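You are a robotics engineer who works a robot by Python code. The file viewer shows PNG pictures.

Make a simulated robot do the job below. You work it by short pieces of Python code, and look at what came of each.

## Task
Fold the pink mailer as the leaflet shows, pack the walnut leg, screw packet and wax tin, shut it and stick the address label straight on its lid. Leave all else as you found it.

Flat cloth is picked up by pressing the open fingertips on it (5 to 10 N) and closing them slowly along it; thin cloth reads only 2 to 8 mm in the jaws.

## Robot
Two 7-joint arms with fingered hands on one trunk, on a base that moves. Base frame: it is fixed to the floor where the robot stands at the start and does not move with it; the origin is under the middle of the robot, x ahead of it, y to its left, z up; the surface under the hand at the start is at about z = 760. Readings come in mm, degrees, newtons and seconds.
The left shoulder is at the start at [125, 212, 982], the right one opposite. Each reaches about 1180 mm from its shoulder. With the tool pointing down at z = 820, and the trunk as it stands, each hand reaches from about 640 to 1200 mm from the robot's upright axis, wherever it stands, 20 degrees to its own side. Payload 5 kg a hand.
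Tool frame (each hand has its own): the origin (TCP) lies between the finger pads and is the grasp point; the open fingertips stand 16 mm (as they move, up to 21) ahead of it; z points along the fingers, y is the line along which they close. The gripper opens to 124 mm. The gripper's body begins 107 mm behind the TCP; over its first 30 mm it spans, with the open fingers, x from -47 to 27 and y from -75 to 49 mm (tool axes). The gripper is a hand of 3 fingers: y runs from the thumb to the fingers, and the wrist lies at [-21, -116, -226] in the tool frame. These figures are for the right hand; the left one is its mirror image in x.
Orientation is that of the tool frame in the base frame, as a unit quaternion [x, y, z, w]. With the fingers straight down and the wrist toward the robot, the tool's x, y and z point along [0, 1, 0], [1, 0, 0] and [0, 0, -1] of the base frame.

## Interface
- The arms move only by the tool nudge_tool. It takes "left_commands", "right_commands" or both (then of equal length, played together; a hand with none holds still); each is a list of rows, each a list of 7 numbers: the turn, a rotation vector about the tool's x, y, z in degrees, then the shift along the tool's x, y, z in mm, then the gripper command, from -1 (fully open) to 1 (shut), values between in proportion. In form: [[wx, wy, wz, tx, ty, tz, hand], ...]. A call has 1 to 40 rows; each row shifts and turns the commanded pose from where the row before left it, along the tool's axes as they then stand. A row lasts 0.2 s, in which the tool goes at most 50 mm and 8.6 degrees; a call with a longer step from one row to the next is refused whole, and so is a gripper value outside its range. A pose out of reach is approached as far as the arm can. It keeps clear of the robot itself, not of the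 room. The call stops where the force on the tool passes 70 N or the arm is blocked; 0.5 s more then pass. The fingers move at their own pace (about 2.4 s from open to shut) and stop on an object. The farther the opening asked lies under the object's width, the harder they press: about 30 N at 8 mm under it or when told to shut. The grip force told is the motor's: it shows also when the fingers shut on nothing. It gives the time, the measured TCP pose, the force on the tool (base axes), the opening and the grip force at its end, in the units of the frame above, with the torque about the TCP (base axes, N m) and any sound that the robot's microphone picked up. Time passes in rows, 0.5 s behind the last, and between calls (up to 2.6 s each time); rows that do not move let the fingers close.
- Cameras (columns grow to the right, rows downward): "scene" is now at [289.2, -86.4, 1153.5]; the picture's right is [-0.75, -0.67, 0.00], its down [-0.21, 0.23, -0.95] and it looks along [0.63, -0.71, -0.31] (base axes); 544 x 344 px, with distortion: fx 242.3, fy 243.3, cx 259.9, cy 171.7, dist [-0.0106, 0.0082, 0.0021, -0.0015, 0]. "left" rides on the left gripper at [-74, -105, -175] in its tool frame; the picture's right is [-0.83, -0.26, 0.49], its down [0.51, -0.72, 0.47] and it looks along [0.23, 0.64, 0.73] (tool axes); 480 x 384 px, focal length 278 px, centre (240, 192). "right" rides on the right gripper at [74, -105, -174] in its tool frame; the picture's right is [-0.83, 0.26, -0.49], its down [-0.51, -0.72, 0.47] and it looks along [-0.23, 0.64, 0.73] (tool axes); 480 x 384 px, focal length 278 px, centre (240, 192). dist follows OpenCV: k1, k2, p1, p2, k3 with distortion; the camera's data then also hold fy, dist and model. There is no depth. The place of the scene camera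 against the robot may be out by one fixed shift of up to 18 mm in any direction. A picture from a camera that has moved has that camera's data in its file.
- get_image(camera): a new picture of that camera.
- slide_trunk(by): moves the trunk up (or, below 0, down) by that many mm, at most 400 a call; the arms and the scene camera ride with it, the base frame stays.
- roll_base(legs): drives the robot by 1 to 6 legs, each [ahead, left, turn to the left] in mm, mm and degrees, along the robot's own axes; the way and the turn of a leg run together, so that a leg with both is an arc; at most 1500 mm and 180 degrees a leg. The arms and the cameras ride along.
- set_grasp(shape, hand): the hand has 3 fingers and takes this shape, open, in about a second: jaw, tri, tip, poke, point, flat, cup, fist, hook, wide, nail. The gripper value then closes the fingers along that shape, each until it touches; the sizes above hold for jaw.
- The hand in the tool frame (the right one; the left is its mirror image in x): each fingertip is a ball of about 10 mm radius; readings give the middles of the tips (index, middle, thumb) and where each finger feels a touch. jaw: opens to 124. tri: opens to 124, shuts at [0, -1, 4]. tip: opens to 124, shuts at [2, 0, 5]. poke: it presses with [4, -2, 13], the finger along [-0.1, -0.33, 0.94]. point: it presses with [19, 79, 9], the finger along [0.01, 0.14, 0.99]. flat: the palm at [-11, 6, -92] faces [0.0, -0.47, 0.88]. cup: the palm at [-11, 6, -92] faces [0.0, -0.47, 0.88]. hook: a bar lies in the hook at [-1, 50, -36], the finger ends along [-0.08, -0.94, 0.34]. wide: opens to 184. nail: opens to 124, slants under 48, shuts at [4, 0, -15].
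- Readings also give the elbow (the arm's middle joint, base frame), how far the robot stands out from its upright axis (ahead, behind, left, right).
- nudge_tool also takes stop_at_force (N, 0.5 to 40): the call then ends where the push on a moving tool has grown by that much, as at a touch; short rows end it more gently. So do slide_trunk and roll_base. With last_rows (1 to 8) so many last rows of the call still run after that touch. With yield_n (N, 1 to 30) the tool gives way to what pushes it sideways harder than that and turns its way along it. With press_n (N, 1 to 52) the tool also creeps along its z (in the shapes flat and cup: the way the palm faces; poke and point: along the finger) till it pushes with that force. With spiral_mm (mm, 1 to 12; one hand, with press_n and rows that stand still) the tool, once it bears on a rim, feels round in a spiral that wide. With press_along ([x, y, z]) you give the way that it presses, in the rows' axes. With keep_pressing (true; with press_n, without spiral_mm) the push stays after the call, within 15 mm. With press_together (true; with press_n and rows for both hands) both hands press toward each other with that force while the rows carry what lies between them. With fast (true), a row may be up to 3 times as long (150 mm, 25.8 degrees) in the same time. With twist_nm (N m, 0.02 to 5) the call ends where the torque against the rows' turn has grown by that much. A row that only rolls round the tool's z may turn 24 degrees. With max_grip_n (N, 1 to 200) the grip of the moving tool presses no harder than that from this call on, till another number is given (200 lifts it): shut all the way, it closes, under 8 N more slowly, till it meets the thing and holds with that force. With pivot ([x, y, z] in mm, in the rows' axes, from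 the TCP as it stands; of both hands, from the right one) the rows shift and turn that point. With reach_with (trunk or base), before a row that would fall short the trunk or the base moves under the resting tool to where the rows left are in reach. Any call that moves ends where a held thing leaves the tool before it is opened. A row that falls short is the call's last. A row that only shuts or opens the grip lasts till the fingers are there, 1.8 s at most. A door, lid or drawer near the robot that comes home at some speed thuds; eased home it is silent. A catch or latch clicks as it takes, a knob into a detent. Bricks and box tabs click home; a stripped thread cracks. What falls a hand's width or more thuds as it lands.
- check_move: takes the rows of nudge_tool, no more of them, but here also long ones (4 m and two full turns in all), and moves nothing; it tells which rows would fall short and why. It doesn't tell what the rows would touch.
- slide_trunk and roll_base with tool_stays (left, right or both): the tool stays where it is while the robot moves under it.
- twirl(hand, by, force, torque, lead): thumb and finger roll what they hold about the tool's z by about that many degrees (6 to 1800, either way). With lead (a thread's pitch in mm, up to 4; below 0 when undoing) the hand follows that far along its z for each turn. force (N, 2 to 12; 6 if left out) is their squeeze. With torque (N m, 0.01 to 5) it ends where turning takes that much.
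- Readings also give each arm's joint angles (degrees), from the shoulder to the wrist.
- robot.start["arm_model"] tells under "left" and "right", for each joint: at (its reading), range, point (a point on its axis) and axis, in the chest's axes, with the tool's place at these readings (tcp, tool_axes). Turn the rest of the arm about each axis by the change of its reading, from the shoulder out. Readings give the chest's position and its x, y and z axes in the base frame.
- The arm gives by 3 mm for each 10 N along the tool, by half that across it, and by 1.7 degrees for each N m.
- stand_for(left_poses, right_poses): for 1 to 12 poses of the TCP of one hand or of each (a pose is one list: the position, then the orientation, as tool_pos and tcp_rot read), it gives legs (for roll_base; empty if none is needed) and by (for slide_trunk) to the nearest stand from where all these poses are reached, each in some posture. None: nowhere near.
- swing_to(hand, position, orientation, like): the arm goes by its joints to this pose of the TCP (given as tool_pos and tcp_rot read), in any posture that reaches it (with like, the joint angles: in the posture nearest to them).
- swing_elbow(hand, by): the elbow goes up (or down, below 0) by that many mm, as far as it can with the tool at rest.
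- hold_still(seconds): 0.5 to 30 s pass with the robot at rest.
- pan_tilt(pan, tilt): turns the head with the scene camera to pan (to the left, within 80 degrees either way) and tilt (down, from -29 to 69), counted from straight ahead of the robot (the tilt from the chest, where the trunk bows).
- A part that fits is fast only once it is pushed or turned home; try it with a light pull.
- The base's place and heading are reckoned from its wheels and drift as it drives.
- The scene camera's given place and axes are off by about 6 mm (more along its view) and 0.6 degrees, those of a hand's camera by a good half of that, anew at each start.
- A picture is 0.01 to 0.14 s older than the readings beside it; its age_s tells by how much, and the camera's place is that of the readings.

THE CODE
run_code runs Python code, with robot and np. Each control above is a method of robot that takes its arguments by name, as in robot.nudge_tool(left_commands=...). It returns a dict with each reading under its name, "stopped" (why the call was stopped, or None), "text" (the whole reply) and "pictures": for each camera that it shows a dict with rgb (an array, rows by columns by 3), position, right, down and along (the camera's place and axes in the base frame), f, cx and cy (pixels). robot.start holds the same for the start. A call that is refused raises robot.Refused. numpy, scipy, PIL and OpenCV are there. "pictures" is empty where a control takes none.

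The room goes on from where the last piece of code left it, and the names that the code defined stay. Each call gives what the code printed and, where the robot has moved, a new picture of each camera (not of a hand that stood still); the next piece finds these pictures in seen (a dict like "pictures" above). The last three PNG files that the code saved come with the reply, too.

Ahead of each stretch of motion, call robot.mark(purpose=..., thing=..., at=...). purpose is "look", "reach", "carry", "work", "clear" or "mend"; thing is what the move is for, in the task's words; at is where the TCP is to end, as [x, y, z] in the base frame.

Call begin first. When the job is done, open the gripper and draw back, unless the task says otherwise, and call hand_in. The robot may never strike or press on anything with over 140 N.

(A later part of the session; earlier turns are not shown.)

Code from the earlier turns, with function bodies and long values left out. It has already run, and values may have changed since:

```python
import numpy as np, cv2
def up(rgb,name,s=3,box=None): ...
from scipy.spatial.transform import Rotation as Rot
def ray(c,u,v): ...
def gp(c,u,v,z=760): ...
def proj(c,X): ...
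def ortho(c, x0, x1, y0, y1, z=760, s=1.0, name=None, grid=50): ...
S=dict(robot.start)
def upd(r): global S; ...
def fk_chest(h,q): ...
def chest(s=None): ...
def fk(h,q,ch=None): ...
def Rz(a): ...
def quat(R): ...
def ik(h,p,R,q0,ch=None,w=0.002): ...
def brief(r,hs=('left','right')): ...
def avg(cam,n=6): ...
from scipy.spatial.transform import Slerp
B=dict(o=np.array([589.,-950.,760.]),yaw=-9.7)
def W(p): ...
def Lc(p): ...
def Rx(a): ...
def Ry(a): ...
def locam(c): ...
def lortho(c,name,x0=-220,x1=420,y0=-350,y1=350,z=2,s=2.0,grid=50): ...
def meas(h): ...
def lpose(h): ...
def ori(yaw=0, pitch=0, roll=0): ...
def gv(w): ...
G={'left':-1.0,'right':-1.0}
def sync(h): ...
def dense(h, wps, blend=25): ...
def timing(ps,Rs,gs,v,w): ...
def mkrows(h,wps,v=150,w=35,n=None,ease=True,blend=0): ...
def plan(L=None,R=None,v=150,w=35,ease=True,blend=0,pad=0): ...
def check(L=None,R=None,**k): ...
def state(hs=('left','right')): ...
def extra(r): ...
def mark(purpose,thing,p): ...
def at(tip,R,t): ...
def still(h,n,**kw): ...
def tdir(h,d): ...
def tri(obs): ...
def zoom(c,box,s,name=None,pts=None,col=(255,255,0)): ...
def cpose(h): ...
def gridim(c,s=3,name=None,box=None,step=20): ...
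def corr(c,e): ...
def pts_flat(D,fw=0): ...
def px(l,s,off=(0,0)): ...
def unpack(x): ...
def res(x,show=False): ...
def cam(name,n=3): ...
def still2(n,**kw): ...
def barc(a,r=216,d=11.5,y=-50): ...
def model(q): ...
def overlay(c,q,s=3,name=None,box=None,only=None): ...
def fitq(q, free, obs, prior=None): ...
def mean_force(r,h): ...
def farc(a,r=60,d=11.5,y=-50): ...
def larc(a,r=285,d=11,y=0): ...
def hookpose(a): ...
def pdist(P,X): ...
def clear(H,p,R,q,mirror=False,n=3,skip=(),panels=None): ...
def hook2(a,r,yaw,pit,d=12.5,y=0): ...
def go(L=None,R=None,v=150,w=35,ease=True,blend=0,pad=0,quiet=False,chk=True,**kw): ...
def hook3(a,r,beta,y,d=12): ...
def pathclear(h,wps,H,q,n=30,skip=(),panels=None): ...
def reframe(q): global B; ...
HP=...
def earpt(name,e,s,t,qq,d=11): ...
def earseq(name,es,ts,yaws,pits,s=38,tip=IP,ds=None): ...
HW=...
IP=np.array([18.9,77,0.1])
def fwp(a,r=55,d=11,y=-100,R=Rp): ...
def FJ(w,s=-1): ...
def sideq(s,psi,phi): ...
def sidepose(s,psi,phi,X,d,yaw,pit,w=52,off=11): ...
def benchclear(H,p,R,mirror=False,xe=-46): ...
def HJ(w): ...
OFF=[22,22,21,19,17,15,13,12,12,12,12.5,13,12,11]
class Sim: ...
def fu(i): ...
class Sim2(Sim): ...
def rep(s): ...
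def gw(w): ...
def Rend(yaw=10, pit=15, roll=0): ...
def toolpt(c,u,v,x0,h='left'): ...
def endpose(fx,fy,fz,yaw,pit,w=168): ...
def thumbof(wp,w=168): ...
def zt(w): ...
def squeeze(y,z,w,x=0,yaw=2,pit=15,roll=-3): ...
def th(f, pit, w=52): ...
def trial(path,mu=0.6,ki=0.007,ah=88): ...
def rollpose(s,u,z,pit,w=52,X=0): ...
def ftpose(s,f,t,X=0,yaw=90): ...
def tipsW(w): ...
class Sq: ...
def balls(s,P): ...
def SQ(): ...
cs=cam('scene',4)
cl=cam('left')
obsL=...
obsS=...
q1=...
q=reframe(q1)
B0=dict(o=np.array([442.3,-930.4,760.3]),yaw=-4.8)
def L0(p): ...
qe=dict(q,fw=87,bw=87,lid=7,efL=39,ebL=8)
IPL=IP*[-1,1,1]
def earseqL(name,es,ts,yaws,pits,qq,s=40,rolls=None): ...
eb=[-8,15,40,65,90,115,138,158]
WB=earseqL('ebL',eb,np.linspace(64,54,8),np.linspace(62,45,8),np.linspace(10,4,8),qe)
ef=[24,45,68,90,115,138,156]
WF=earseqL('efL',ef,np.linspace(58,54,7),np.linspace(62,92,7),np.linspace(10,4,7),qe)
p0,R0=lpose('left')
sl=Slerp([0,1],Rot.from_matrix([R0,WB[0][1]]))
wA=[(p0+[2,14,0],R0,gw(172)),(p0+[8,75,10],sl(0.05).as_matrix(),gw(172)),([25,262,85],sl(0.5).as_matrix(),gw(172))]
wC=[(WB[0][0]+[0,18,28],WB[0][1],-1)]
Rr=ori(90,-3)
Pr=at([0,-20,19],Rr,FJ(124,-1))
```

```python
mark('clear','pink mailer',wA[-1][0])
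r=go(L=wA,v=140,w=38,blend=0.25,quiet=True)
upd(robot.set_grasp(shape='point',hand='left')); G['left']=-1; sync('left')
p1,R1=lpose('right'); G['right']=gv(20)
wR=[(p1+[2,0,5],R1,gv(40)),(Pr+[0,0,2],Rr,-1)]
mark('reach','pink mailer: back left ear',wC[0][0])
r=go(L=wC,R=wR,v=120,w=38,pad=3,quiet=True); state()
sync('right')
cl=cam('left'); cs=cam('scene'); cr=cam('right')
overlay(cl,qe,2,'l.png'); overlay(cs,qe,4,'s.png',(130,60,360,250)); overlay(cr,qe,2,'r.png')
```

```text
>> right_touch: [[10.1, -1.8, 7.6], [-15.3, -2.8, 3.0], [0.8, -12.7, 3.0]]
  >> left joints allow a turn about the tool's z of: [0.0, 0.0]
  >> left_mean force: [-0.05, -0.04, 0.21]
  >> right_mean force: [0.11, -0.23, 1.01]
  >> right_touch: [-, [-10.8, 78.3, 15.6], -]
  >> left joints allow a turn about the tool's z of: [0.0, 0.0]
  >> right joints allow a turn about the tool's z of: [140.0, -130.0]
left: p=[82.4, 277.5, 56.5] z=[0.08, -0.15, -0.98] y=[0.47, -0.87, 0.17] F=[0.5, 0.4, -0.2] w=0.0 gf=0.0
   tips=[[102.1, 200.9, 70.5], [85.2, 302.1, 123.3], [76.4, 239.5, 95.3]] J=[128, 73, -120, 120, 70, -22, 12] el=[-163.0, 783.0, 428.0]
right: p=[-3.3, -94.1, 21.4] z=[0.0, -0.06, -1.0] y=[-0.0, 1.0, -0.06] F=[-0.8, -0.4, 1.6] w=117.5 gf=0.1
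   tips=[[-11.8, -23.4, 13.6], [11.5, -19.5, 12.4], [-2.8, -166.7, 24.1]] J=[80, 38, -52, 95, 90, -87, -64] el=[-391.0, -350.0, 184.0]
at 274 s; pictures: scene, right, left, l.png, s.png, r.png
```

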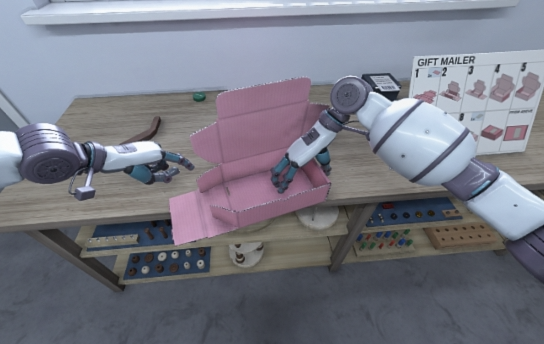

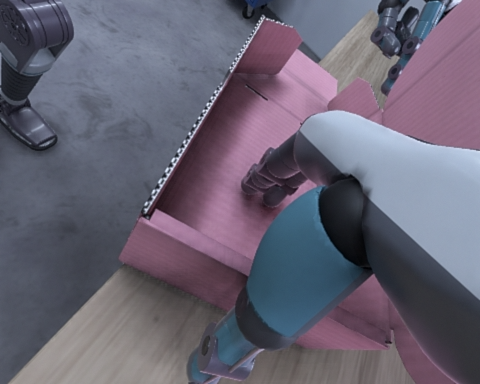

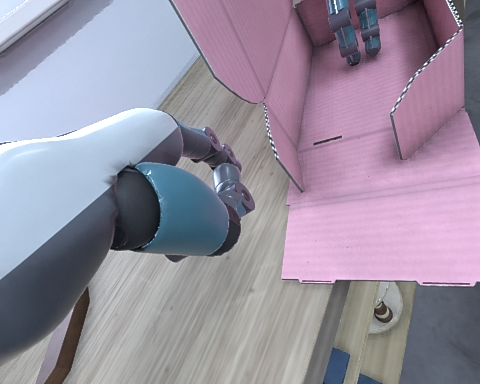

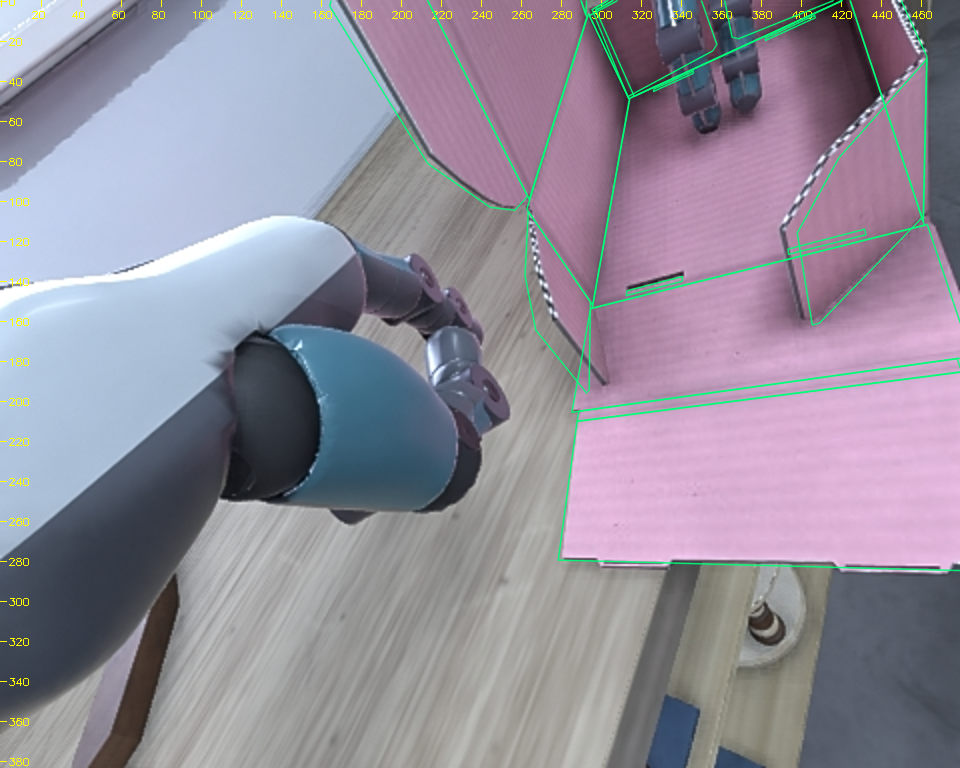

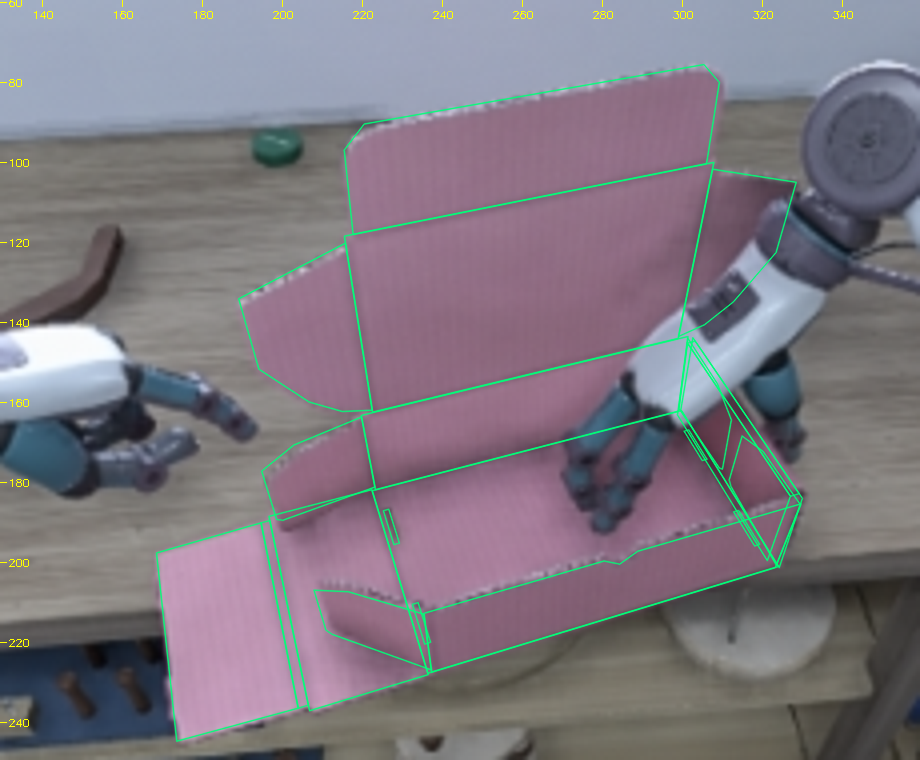

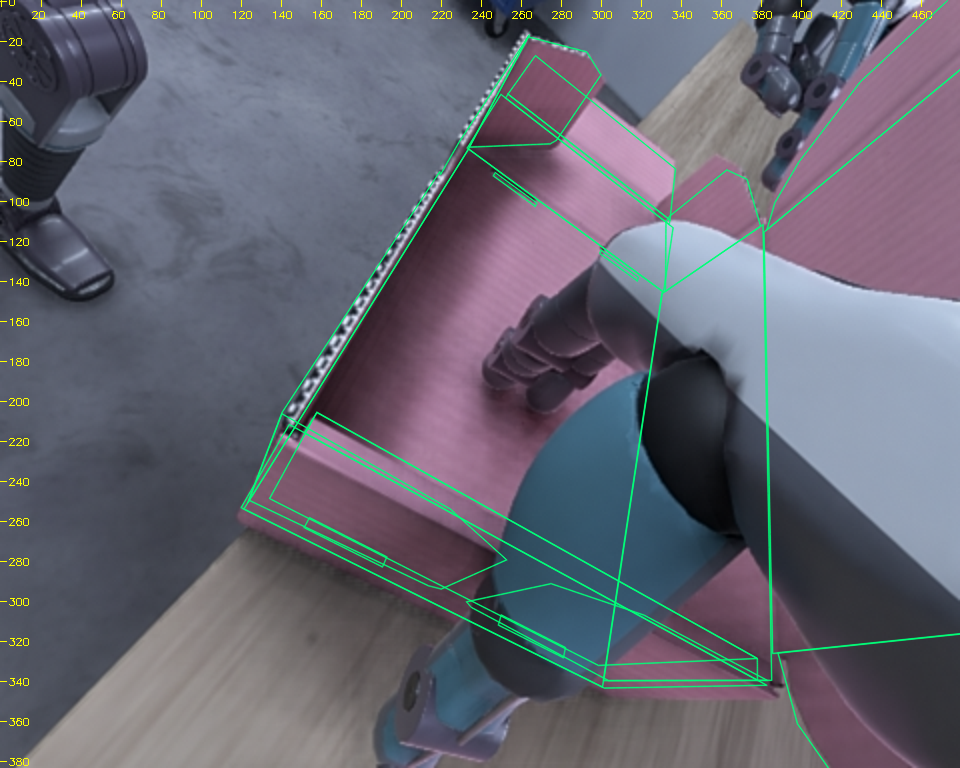

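```python
mark('work','pink mailer: hold the floor down',lpose('right')[0])
r=still('right',6,press_n=16,keep_pressing=True)
qe=dict(qe,ebL=17,efL=44)
eb=[5,22,45,68,90,115,138,158]
WB=earseqL('ebL',eb,np.linspace(64,54,8),np.linspace(62,50,8),np.linspace(10,4,8),qe,s=42)
for e,(p,R) in zip(eb,WB): print(e,(p+R@IPL).round(),clear(HP,p,R,dict(qe,ebL=max(e,17)),mirror=True,skip=('it','i1'),n=2))
mark('work','pink mailer: fold back left ear in',WB[-1][0])
r=go(L=[(p,R,-1) for p,R in WB],v=75,w=30,blend=0.12,pad=2); state(('right',))
cl=cam('left'); cs=cam('scene')
qq=dict(qe,ebL=152); overlay(cl,qq,2,'l.png'); overlay(cs,qq,4,'s.png',(130,60,360,250))
```

```text
t 275.0 stopped None
right: p=[-2.9, -95.3, 20.5] z=[0.01, -0.03, -1.0] y=[-0.0, 1.0, -0.03] F=[-1.0, -1.1, 13.9] w=116.9 gf=0.0
   tips=[[-11.2, -24.4, 14.2], [12.4, -24.4, 14.6], [-2.6, -167.9, 21.5]] J=[80, 38, -51, 94, 91, -86, -65] el=[-397.0, -350.0, 184.0]
  >> left_mean force: [0.03, 0.33, 0.04]
  >> right_mean force: [-0.24, -0.79, 10.99]
  >> right_still pressing with: 16
  >> right_touch: [-, [-10.7, 73.7, 15.4], -]
  >> right joints allow a turn about the tool's z of: [140.0, -130.0]
5 [ 87. 188.  43.] [(18, 'tt', 'ebL'), (22, 'i2', 'ebL')]
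22 [ 68. 185.  44.] [(17, 'i2', 'ebL'), (20, 'tt', 'ebL')]
45 [ 46. 174.  45.] [(19, 'i2', 'ebL'), (23, 'tt', 'ebL')]
68 [ 30. 156.  46.] [(19, 'i2', 'ebL'), (26, 'tt', 'efL')]
90 [ 23. 134.  46.] [(7, 'tk', 'efL'), (19, 'i2', 'ebL')]
115 [ 25. 109.  46.] [(7, 'tk', 'efL'), (15, 'tm', 'efL')]
138 [36. 89. 45.] [(16, 'tm', 'efL'), (16, 'i2', 'ebL')]
158 [51. 77. 45.] [(11, 'mmcp', 'duL'), (15, 'i2', 'ebL')]
left err [ 0.5 -3.1  3.1] ang 0.3
t 278.9 stopped None
left: p=[16.4, 144.9, 42.4] z=[0.05, -0.05, -1.0] y=[0.64, -0.76, 0.07] F=[-0.8, 0.2, 0.2] w=0.0 gf=0.1
   tips=[[52.0, 73.2, 48.4], [18.2, 164.0, 111.1], [20.5, 103.5, 77.8]] J=[116, 57, -107, 127, 38, -48, 60] el=[-77.0, 683.0, 377.0]
  >> left_mean force: [-0.66, 0.05, -0.17]
  >> left_touch: [[-15.9, 87.6, 7.4], -, -]
  >> right_mean force: [-1.43, -4.91, 16.72]
  >> right_still pressing with: 16
  >> right_touch: [-, [-11.1, 74.9, 15.6], -]
  >> left joints allow a turn about the tool's z of: [30.0, -120.0]
right: p=[-4.6, -95.0, 20.7] z=[0.01, -0.03, -1.0] y=[-0.0, 1.0, -0.03] F=[-1.4, -3.7, 16.9] w=117.5 gf=0.0
   tips=[[-13.2, -24.1, 14.9], [10.3, -22.4, 14.1], [-4.0, -167.6, 21.3]] J=[80, 39, -51, 94, 91, -86, -65] el=[-396.0, -351.0, 176.0]
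at 280 s; pictures: scene, left, l.png, s.png
```

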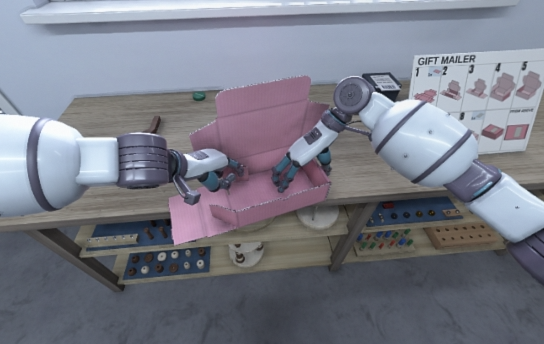

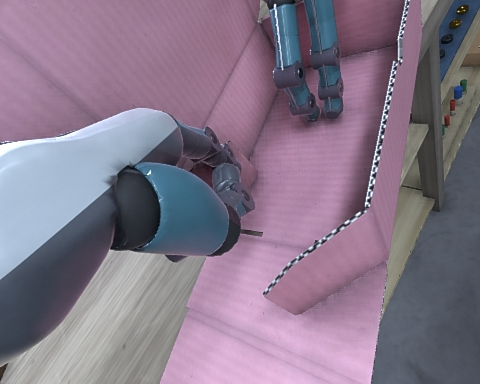

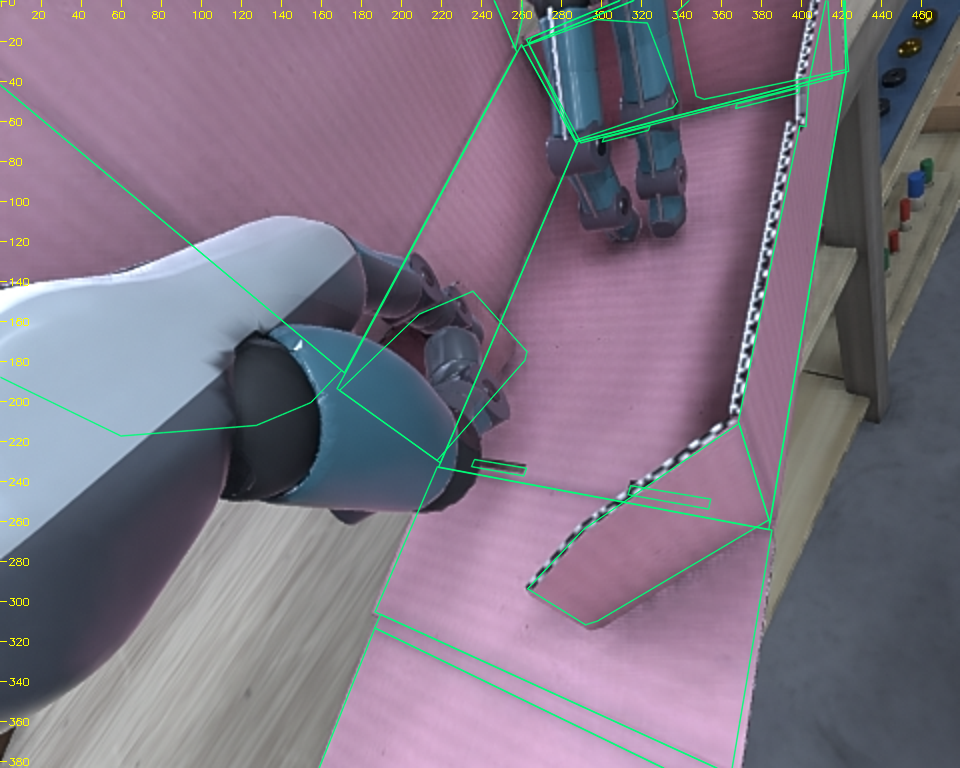

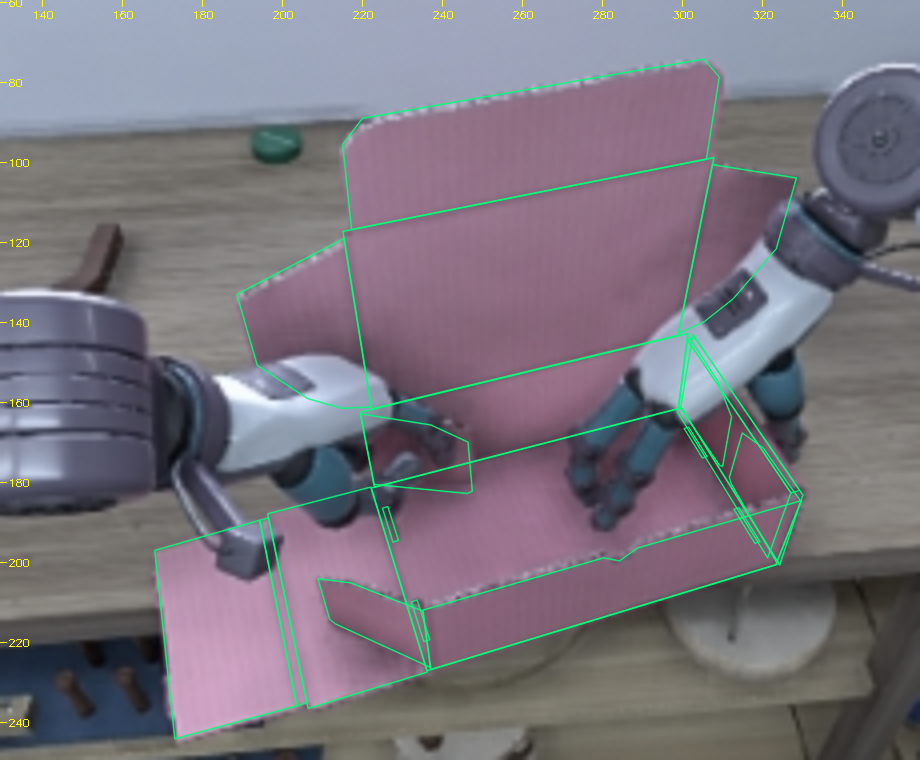

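```python
sync('left')
W1=earseqL('ebL',[168,135,95],[53,54,58],[50,54,58],[4,5,7],qe,s=42)
mid=[(at([-5,192,44],ori(-61,9),IPL),ori(-61,9)),(at([-45,196,44],ori(-62,10),IPL),ori(-62,10))]
ef=[30,48,70,92,115,135,152,168]
WF=earseqL('efL',ef,np.linspace(60,53,8),np.linspace(62,94,8),np.linspace(10,4,8),qe,s=42)
for (p,R),e in zip(W1+mid+WF,[0]*5+ef): print(e,(p+R@IPL).round(),clear(HP,p,R,dict(qe,ebL=88 if e else 160,efL=max(e,44)),mirror=True,skip=('i1',),n=3))
mark('work','pink mailer: fold front left ear in',WF[-1][0])
r=go(L=[(p,R,-1) for p,R in W1+mid+WF],v=85,w=30,blend=0.08,pad=2); state(('right',))
cl=cam('left'); cs=cam('scene')
qq=dict(qe,ebL=88,efL=166); overlay(cl,qq,2,'l.png'); overlay(cs,qq,4,'s.png',(130,60,360,250))
```

```text
0 [59. 73. 44.] [(-9, 'it', 'ebL'), (3, 'mmcp', 'duL'), (8, 'mpip', 'duL')]
0 [35. 93. 45.] [(16, 'tm', 'efL'), (20, 'it', 'ebL'), (23, 'tk', 'efL')]
0 [ 23. 129.  46.] [(7, 'tk', 'efL'), (22, 'tt', 'efL'), (28, 'tm', 'efL')]
0 [ -5. 192.  44.] [(18, 'it', 'efL'), (33, 'i2', 'efL'), (39, 'tt', 'efL')]
0 [-45. 196.  44.] [(12, 'it', 'efL'), (35, 'i2', 'efL'), (55, 'tk', 'siL')]
30 [-61. 180.  44.] [(12, 'it', 'efL'), (30, 'i2', 'efL'), (49, 'mpip', 'efL')]
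48 [-45. 171.  45.] [(-2, 'it', 'efL'), (20, 'i2', 'efL'), (39, 'mpip', 'efL')]
70 [-31. 153.  46.] [(-3, 'it', 'efL'), (20, 'i2', 'efL'), (40, 'tt', 'efL')]
92 [-24. 132.  46.] [(-3, 'it', 'efL'), (19, 'i2', 'efL'), (37, 'tt', 'efL')]
115 [-26. 109.  46.] [(-3, 'it', 'efL'), (17, 'i2', 'efL'), (21, 'mpip', 'ebL')]
135 [-35.  92.  45.] [(-2, 'it', 'efL'), (11, 'mpip', 'ebL'), (16, 'i2', 'efL')]
152 [-46.  80.  45.] [(-2, 'it', 'efL'), (14, 'tt', 'efL'), (14, 'i2', 'efL')]
168 [-59.  73.  44.] [(-1, 'it', 'efL'), (6, 'tt', 'efL'), (13, 'i2', 'efL')]
left err [ 1.7  1.2 -1.6] ang 0.4
t 285.7 stopped None
left: p=[-33.5, 150.0, 37.2] z=[-0.01, -0.08, -1.0] y=[-0.07, -0.99, 0.08] F=[0.0, 0.8, 0.7] w=119.2 gf=0.0
   tips=[[-57.7, 74.9, 43.5], [-18.5, 162.7, 105.7], [-59.1, 117.4, 72.8]] J=[128, 56, -121, 121, 93, -26, -18] el=[-69.0, 676.0, 437.0]
  >> left_mean force: [0.92, -0.05, 0.17]
  >> left_touch: [[-28.4, 80.4, 0.2], -, -]
  >> right_mean force: [-1.21, -4.29, 16.38]
  >> right_still pressing with: 16
  >> right_touch: [-, [-11.6, 74.6, 14.7], -]
  >> left joints allow a turn about the tool's z of: [180.0, 0.0]
right: p=[-4.5, -94.9, 20.5] z=[0.01, -0.03, -1.0] y=[-0.0, 1.0, -0.03] F=[-2.3, -3.6, 15.2] w=117.5 gf=0.1
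   tips=[[-13.1, -24.0, 14.7], [10.4, -22.3, 13.8], [-3.8, -167.5, 21.1]] J=[80, 38, -51, 94, 91, -86, -65] el=[-397.0, -347.0, 181.0]
at 286 s; pictures: scene, left, l.png, s.png
```

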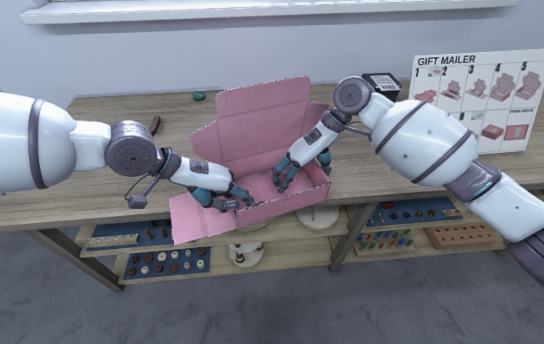

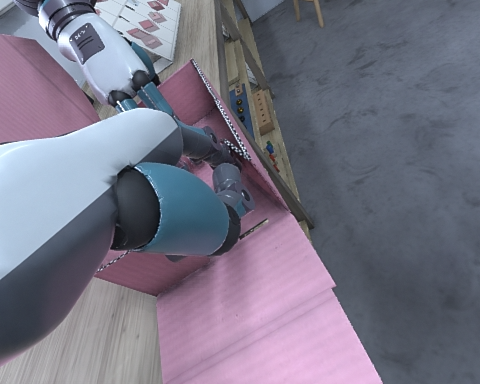

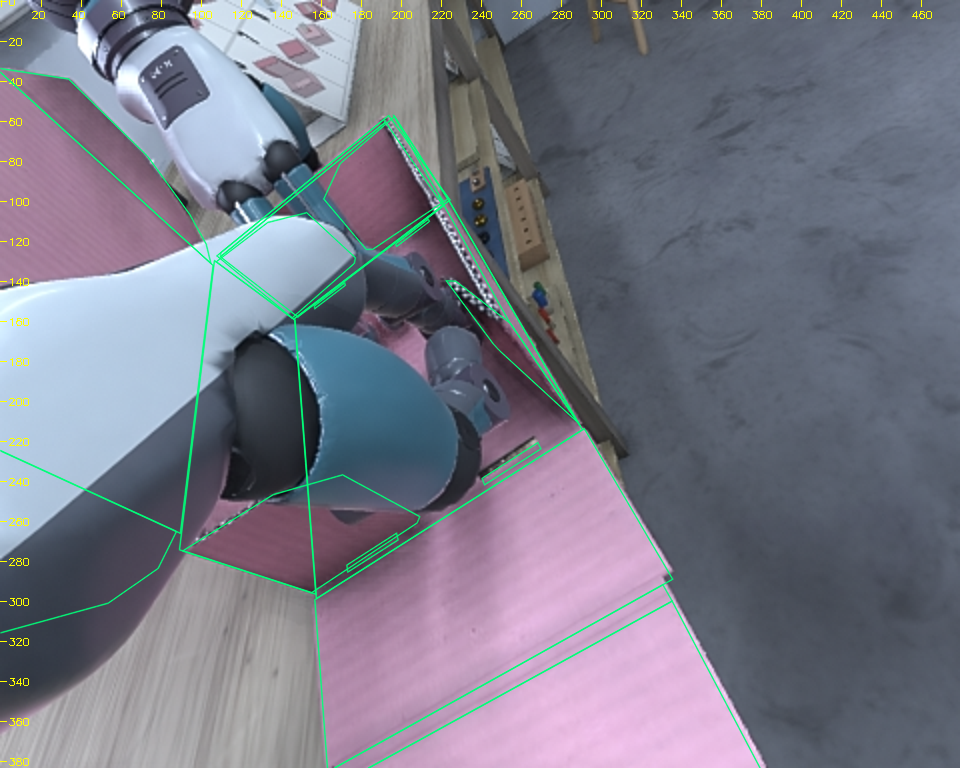

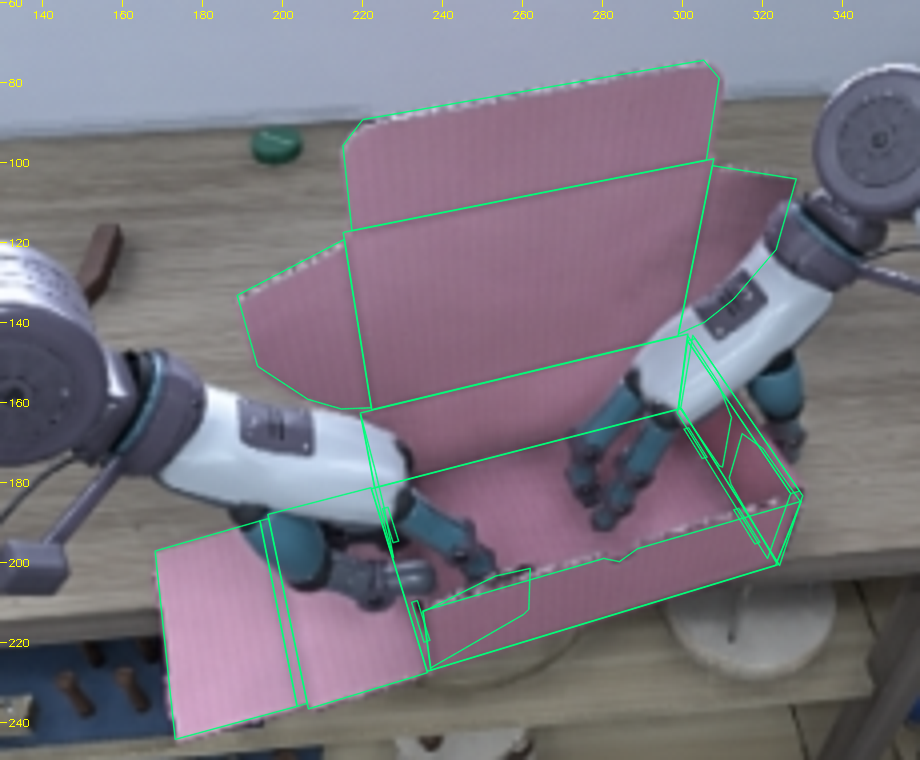

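```python
sync('left')
q=dict(q,fw=87.5,bw=87.5,lid=6.5,efL=88,ebL=88)
SEQL=[(0,0,-45,50,68,72),(12,0,-45,50,68,72),(25,2,-42,50,70,72),(38,4,-36,51,74,72),(50,6,-28,52,78,72),(60,9,-18,53,84,68),(73,12,-8,54,88,60),(86,16,0,55,90,54),(91,28,0,56,90,48),(91,45,0,56,90,41),(91,65,0,55,90,33)]
SL=[sidepose(1,*s_,off=o) for s_,o in zip(SEQL,OFF)]
def benchd(H,p,R,mirror=True):
    out=[]
    for k,(c_,r_) in H.items():
        X=p+R@(np.array(c_,float)*([-1,1,1] if mirror else 1)); X0=Rz(-B0['yaw'])@(W(X)-B0['o'])
        out.append((round(float(np.hypot(max(0,-46-X0[0]),max(0,X0[2]))-r_)),k))
    return min(out)
for s_,(p,R) in zip(SEQL,SL): print(s_,p.round(),(p+R@FJ(52,1)).round(),benchd(HJ(52),p,R),clear(HJ(52),p,R,dict(q,**sideq(1,s_[0],s_[1])),mirror=True,n=3))
Wout=earseqL('efL',[135,100],[55,58],[88,84],[5,7],qe,s=44)
R0=Wout[-1][1]; sl=Slerp([0,1],Rot.from_matrix([R0,SL[0][1]]))
Wout+=[(at([-28,190,58],sl(0.1).as_matrix(),IPL),sl(0.1).as_matrix()),(np.array([-65,330,35.]),sl(0.55).as_matrix())]
pathclear('left',[(p,R,-1) for p,R in Wout],HP,q,n=10,skip=('it','i1'))
Ppre=SL[0][0]+[-12,52,0]
Win=[(Ppre+[0,4,35],sl(0.9).as_matrix(),gv(52)),(Ppre,SL[0][1],gv(52)),(SL[0][0],SL[0][1],gv(52))]
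for p,R,g in [(Wout[-1][0],Wout[-1][1],0)]+Win: print(p.round(),benchd(HJ(52),p,R),clear(HJ(52),p,R,q,mirror=True,n=2),clear(HJ(124),p,R,q,mirror=True,n=1),benchd(HJ(124),p,R))
check(L=[(p,R,-1) for p,R in Wout]+Win+[(p,R,gv(52)) for p,R in SL],v=220,w=42)
```

```text
(0, 0, -45, 50, 68, 72) [-54. 271. -54.] [-45. 258. -21.] (43, 'mt') [(-11, 'i1', 'siL'), (-11, 'm1', 'siL'), (6, 'i2', 'siL')]
(12, 0, -45, 50, 68, 72) [-54. 273. -26.] [-45. 259.   7.] (44, 'mt') [(-9, 'i1', 'siL'), (-7, 'm1', 'siL'), (3, 'i2', 'siL')]
(25, 2, -42, 50, 70, 72) [-51. 268.   7.] [-42. 254.  40.] (53, 'mt') [(-7, 'i1', 'siL'), (-3, 'm1', 'siL'), (6, 'i2', 'siL')]
(38, 4, -36, 51, 74, 72) [-44. 255.  39.] [-36. 241.  72.] (54, 'tt') [(-4, 'i1', 'siL'), (0, 'm1', 'siL'), (6, 'it', 'siL')]
(50, 6, -28, 52, 78, 72) [-35. 236.  65.] [-28. 221.  98.] (48, 'tt') [(-1, 'i1', 'siL'), (4, 'm1', 'siL'), (4, 'it', 'siL')]
(60, 9, -18, 53, 84, 68) [-23. 217.  85.] [-18. 199. 117.] (50, 'tk') [(2, 'i1', 'siL'), (3, 'it', 'siL'), (5, 'm1', 'siL')]
(73, 12, -8, 54, 88, 60) [-12. 189. 103.] [ -8. 167. 133.] (60, 'tk') [(2, 'it', 'siL'), (3, 'mt', 'siL'), (4, 'i1', 'siL')]
(86, 16, 0, 55, 90, 54) [ -4. 156. 113.] [  0. 131. 139.] (70, 'tk') [(1, 'mt', 'siL'), (2, 'it', 'siL'), (8, 'i1', 'siL')]
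(91, 28, 0, 56, 90, 48) [ -4. 134. 114.] [  0. 106. 138.] (74, 'tt') [(1, 'mt', 'siL'), (1, 'it', 'siL'), (12, 'i1', 'siL')]
(91, 45, 0, 56, 90, 41) [ -4. 120. 110.] [  0.  90. 130.] (72, 'tt') [(1, 'mt', 'siL'), (1, 'it', 'siL'), (10, 'tt', 'stL')]
(91, 65, 0, 55, 90, 33) [ -4. 109. 100.] [  0.  76. 116.] (66, 'tt') [(1, 'tt', 'stL'), (1, 'mt', 'siL'), (2, 'it', 'siL')]
0.0:-2tt/efL L503 z34 | 1.0:-4tt/efL L519 z39 | 1.7:10i2/efL L543 z39 | 2.3:26i2/efL L567 z42 | 2.6:50i2/efL L593 z46 | 3.0:64tk/siL L618 z50 | 3.3:62tk/siL L638 z58 | 3.5:62tk/siL L658 z61 | 3.8:68tk/siL L680 z58 | 4.0:78tk/siL L703 z51
[-65. 330.  35.] (82, 'mt') [(47, 'it', 'siL'), (49, 'mt', 'siL')] [(68, 'it', 'siL')] (91, 'mt')
[-66. 327. -19.] (67, 'mt') [(16, 'it', 'siL'), (24, 'mt', 'siL')] [(34, 'it', 'siL')] (72, 'mt')
[-66. 323. -54.] (67, 'mt') [(21, 'i1', 'siL'), (22, 'it', 'siL')] [(7, 'it', 'siL')] (62, 'mt')
[-54. 271. -54.] (43, 'mt') [(-11, 'i1', 'siL'), (-11, 'm1', 'siL')] [(1, 'mt', 'siL')] (38, 'mt')
25 rows: every row is in reach
left fingertips at the last pose, as now bent (base frame): [[405.0, -920.0, 902.0], [420.0, -807.0, 914.0], [393.0, -870.0, 908.0]]
at 288 s; pictures: scene
```

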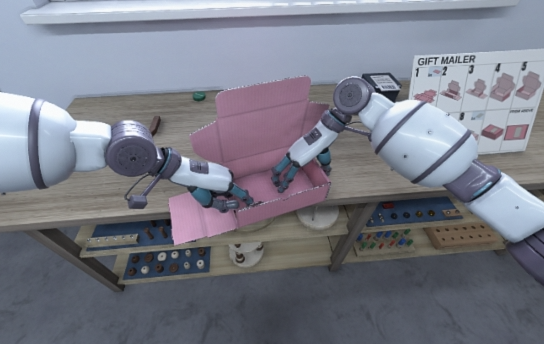

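```python
OFFL=[37,31,26,21,17,14,13,12,12,12,12.5]
SEQL[0]=(0,0,-45,54,68,72); SEQL[1]=(12,0,-45,53,68,72); SEQL[2]=(25,2,-42,52,70,72)
SL=[sidepose(1,*s_,off=o) for s_,o in zip(SEQL,OFFL)]
for s_,(p,R) in list(zip(SEQL,SL))[:5]: print(benchd(HJ(52),p,R),clear(HJ(52),p,R,dict(q,**sideq(1,s_[0],s_[1])),mirror=True,n=3))
mark('clear','pink mailer: front left ear',Wout[-1][0])
r=go(L=[(p,R,-1) for p,R in Wout],v=150,w=36,blend=0.15,quiet=True)
upd(robot.set_grasp(shape='jaw',hand='left')); G['left']=-1; sync('left')
Ppre=SL[0][0]+[-10,45,0]
Win=[(Ppre+[0,8,40],sl(0.9).as_matrix(),gv(70)),(Ppre,SL[0][1],gv(52)),(SL[0][0],SL[0][1],gv(52))]
mark('reach','pink mailer: left side wall',SL[0][0])
r=go(L=Win,v=90,w=30,blend=0.2,pad=1); state(('right',))
cl=cam('left'); cs=cam('scene'); cr=cam('right')
overlay(cl,q,2,'l.png'); overlay(cs,q,4,'s.png',(110,80,360,280)); overlay(cr,q,4,'r.png',(200,0,400,160))
```

```text
(44, 'mt') [(-6, 'i2', 'siL'), (3, 'm2', 'siL'), (4, 'i1', 'siL')]
(45, 'mt') [(0, 'i1', 'siL'), (1, 'i2', 'siL'), (2, 'm1', 'siL')]
(52, 'mt') [(-2, 'i1', 'siL'), (2, 'm1', 'siL'), (8, 'i2', 'siL')]
(54, 'tt') [(-2, 'i1', 'siL'), (2, 'm1', 'siL'), (8, 'it', 'siL')]
(48, 'tt') [(-1, 'i1', 'siL'), (4, 'm1', 'siL'), (4, 'it', 'siL')]
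  >> right_still pressing with: 16
  >> right_touch: [-, [-11.1, 75.1, 15.9], -]
  >> left joints allow a turn about the tool's z of: [170.0, -80.0]
left err [-2.   3.9  3.5] ang 2.3
t 299.5 stopped None
left: p=[-56.1, 279.0, -65.6] z=[0.36, -0.89, -0.27] y=[0.11, -0.25, 0.96] F=[-1.9, 10.1, 6.2] w=65.4 gf=10.8
   tips=[[-52.5, 254.5, -1.6], [-38.3, 275.0, -38.5], [-59.2, 282.4, -90.6]] J=[10, 13, 14, 100, 134, -66, -109] el=[-560.0, 563.0, -26.0]
  >> left_touch: [[-9.9, 74.6, 10.9], -, -]
  >> right_still pressing with: 16
  >> right_touch: [-, [-12.9, 81.4, 15.1], [5.2, -47.9, -54.2]]
  >> left joints allow a turn about the tool's z of: [110.0, -120.0]
right: p=[-3.0, -100.7, 20.3] z=[0.01, -0.04, -1.0] y=[0.0, 1.0, -0.04] F=[2.7, -14.1, 17.2] w=118.4 gf=0.1
   tips=[[-11.1, -29.8, 13.8], [12.2, -24.3, 12.0], [-1.6, -177.5, 24.1]] J=[80, 39, -51, 94, 91, -86, -65] el=[-393.0, -351.0, 183.0]
at 300 s; pictures: scene, right, left, l.png, s.png, r.png
```

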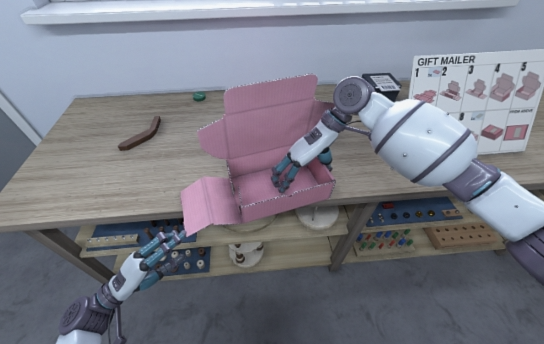

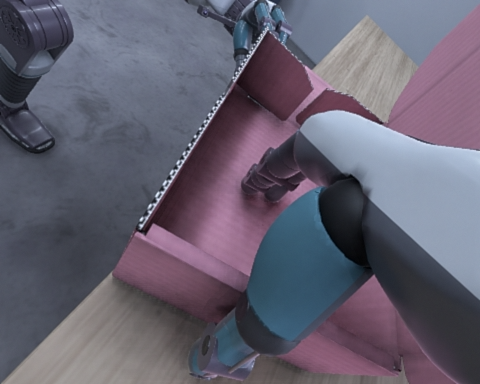

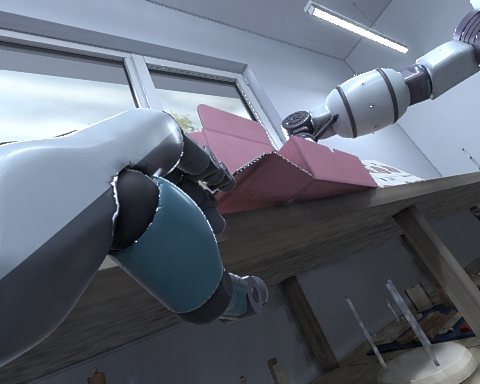

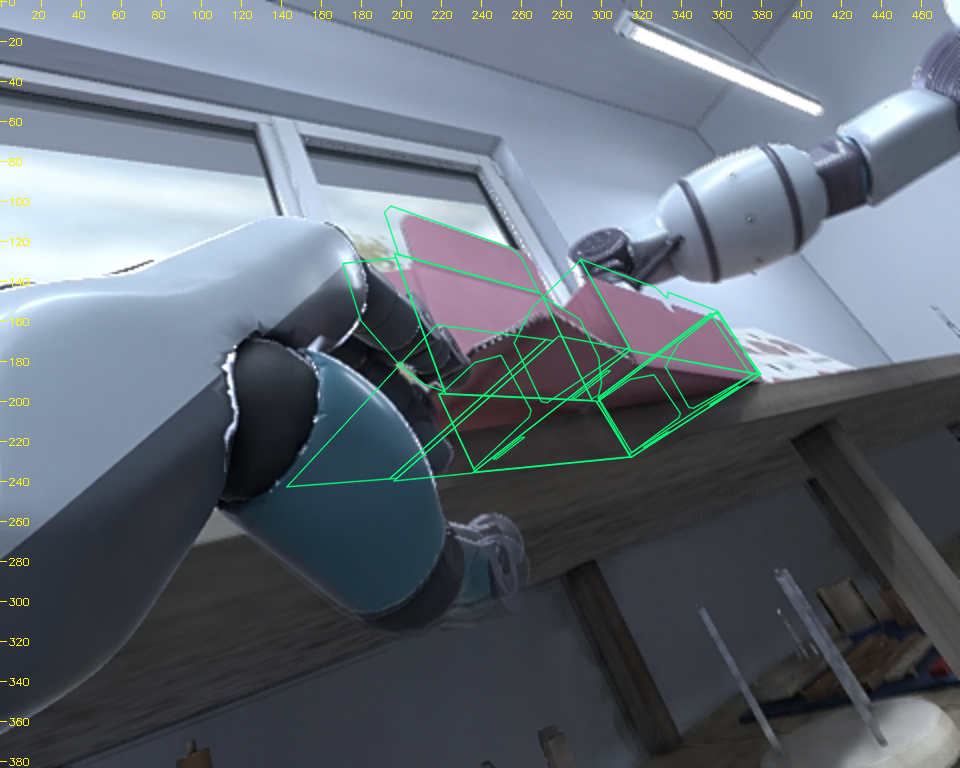

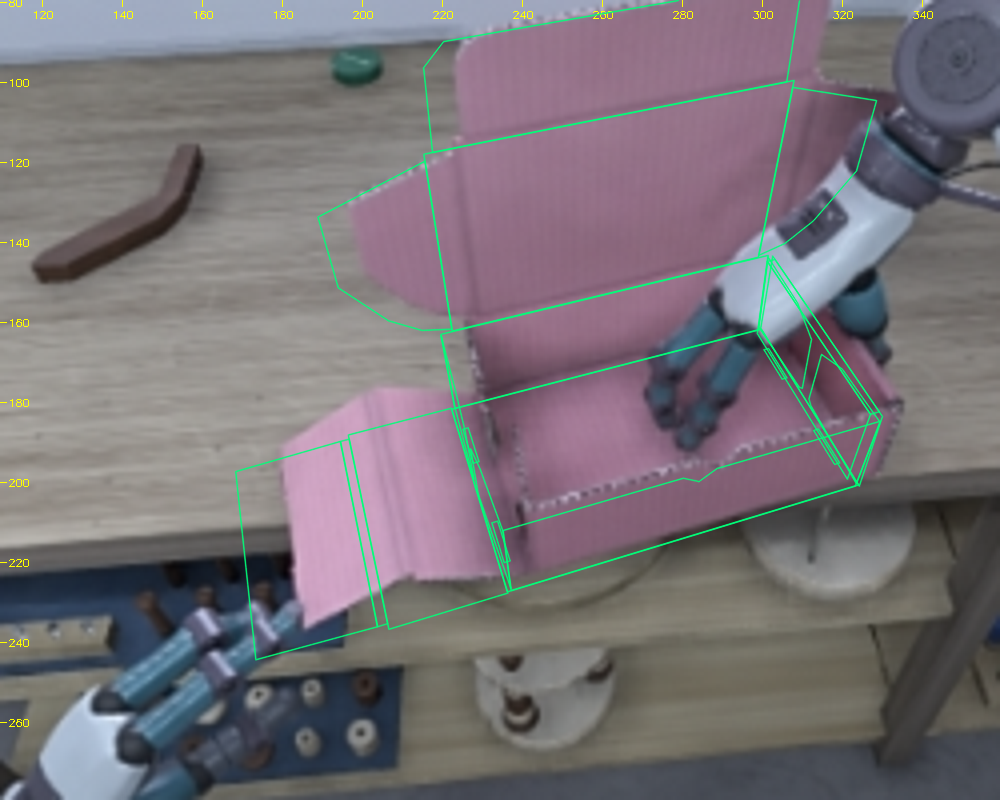

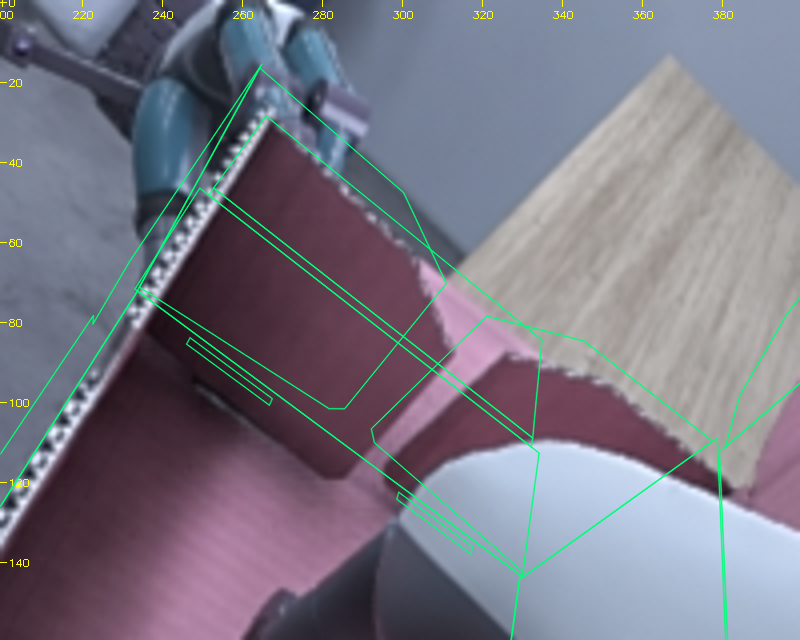

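```python
sync('left'); p0,R0=lpose('left'); G['left']=gv(80)
mark('mend','pink mailer: left side wall',p0+[0,38,-6])
r=go(L=[(p0+[-2,38,-6],SL[0][1],gv(80))],v=45,w=20,pad=0)
G['left']=gv(52); r=still('left',1); print(S['left_fingertips']); state(('right',))
cl=cam('left'); cs=cam('scene'); cr=cam('right')
gridim(cs,5,'s.png',(150,60,350,260)); gridim(cr,3,'r.png',(90,0,420,384)); gridim(cl,3,'l.png',(160,80,420,300))
```

```text
left err [ 1.6 -3.2 -2.8] ang 2.1
t 302.5 stopped None
left: p=[-56.5, 313.7, -74.4] z=[0.35, -0.87, -0.34] y=[0.12, -0.32, 0.94] F=[-0.3, 0.0, 0.1] w=80.8 gf=0.0
   tips=[[-55.3, 290.2, -29.8], [-35.4, 299.5, -29.4], [-61.0, 326.9, -123.9]] J=[9, 16, 16, 101, 133, -66, -107] el=[-563.0, 592.0, -14.0]
  >> right_still pressing with: 16
  >> right_touch: [-, [-9.3, 70.9, 15.7], [3.9, -49.7, -53.7]]
  >> left joints allow a turn about the tool's z of: [100.0, -120.0]
t 304.0 stopped None
left: p=[-56.4, 313.8, -74.6] z=[0.35, -0.87, -0.34] y=[0.12, -0.32, 0.94] F=[-0.1, 0.1, 0.9] w=51.5 gf=0.1
   tips=[[-57.9, 294.9, -42.1], [-36.2, 303.0, -43.5], [-59.9, 322.4, -110.5]] J=[9, 16, 16, 101, 133, -66, -107] el=[-563.0, 592.0, -14.0]
  >> left_mean force: [0.08, -0.36, 0.24]
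  >> right_mean force: [-0.18, -5.41, 17.08]
  >> right_still pressing with: 16
  >> right_touch: [-, [-10.6, 76.1, 14.6], [5.3, -46.1, -55.4]]
  >> left joints allow a turn about the tool's z of: [100.0, -120.0]
[[-8.3, 36.4, 4.8], [14.8, 35.1, 5.9], [-0.3, -36.9, 3.5]]
right: p=[-3.7, -96.3, 19.9] z=[0.01, -0.03, -1.0] y=[0.0, 1.0, -0.03] F=[-0.5, -3.9, 16.4] w=111.9 gf=0.0
   tips=[[-11.8, -25.3, 13.8], [12.4, -23.0, 12.3], [-4.7, -164.1, 20.6]] J=[80, 39, -51, 94, 91, -86, -65] el=[-397.0, -351.0, 181.0]
at 305 s; pictures: scene, left, s.png, r.png, l.png
```

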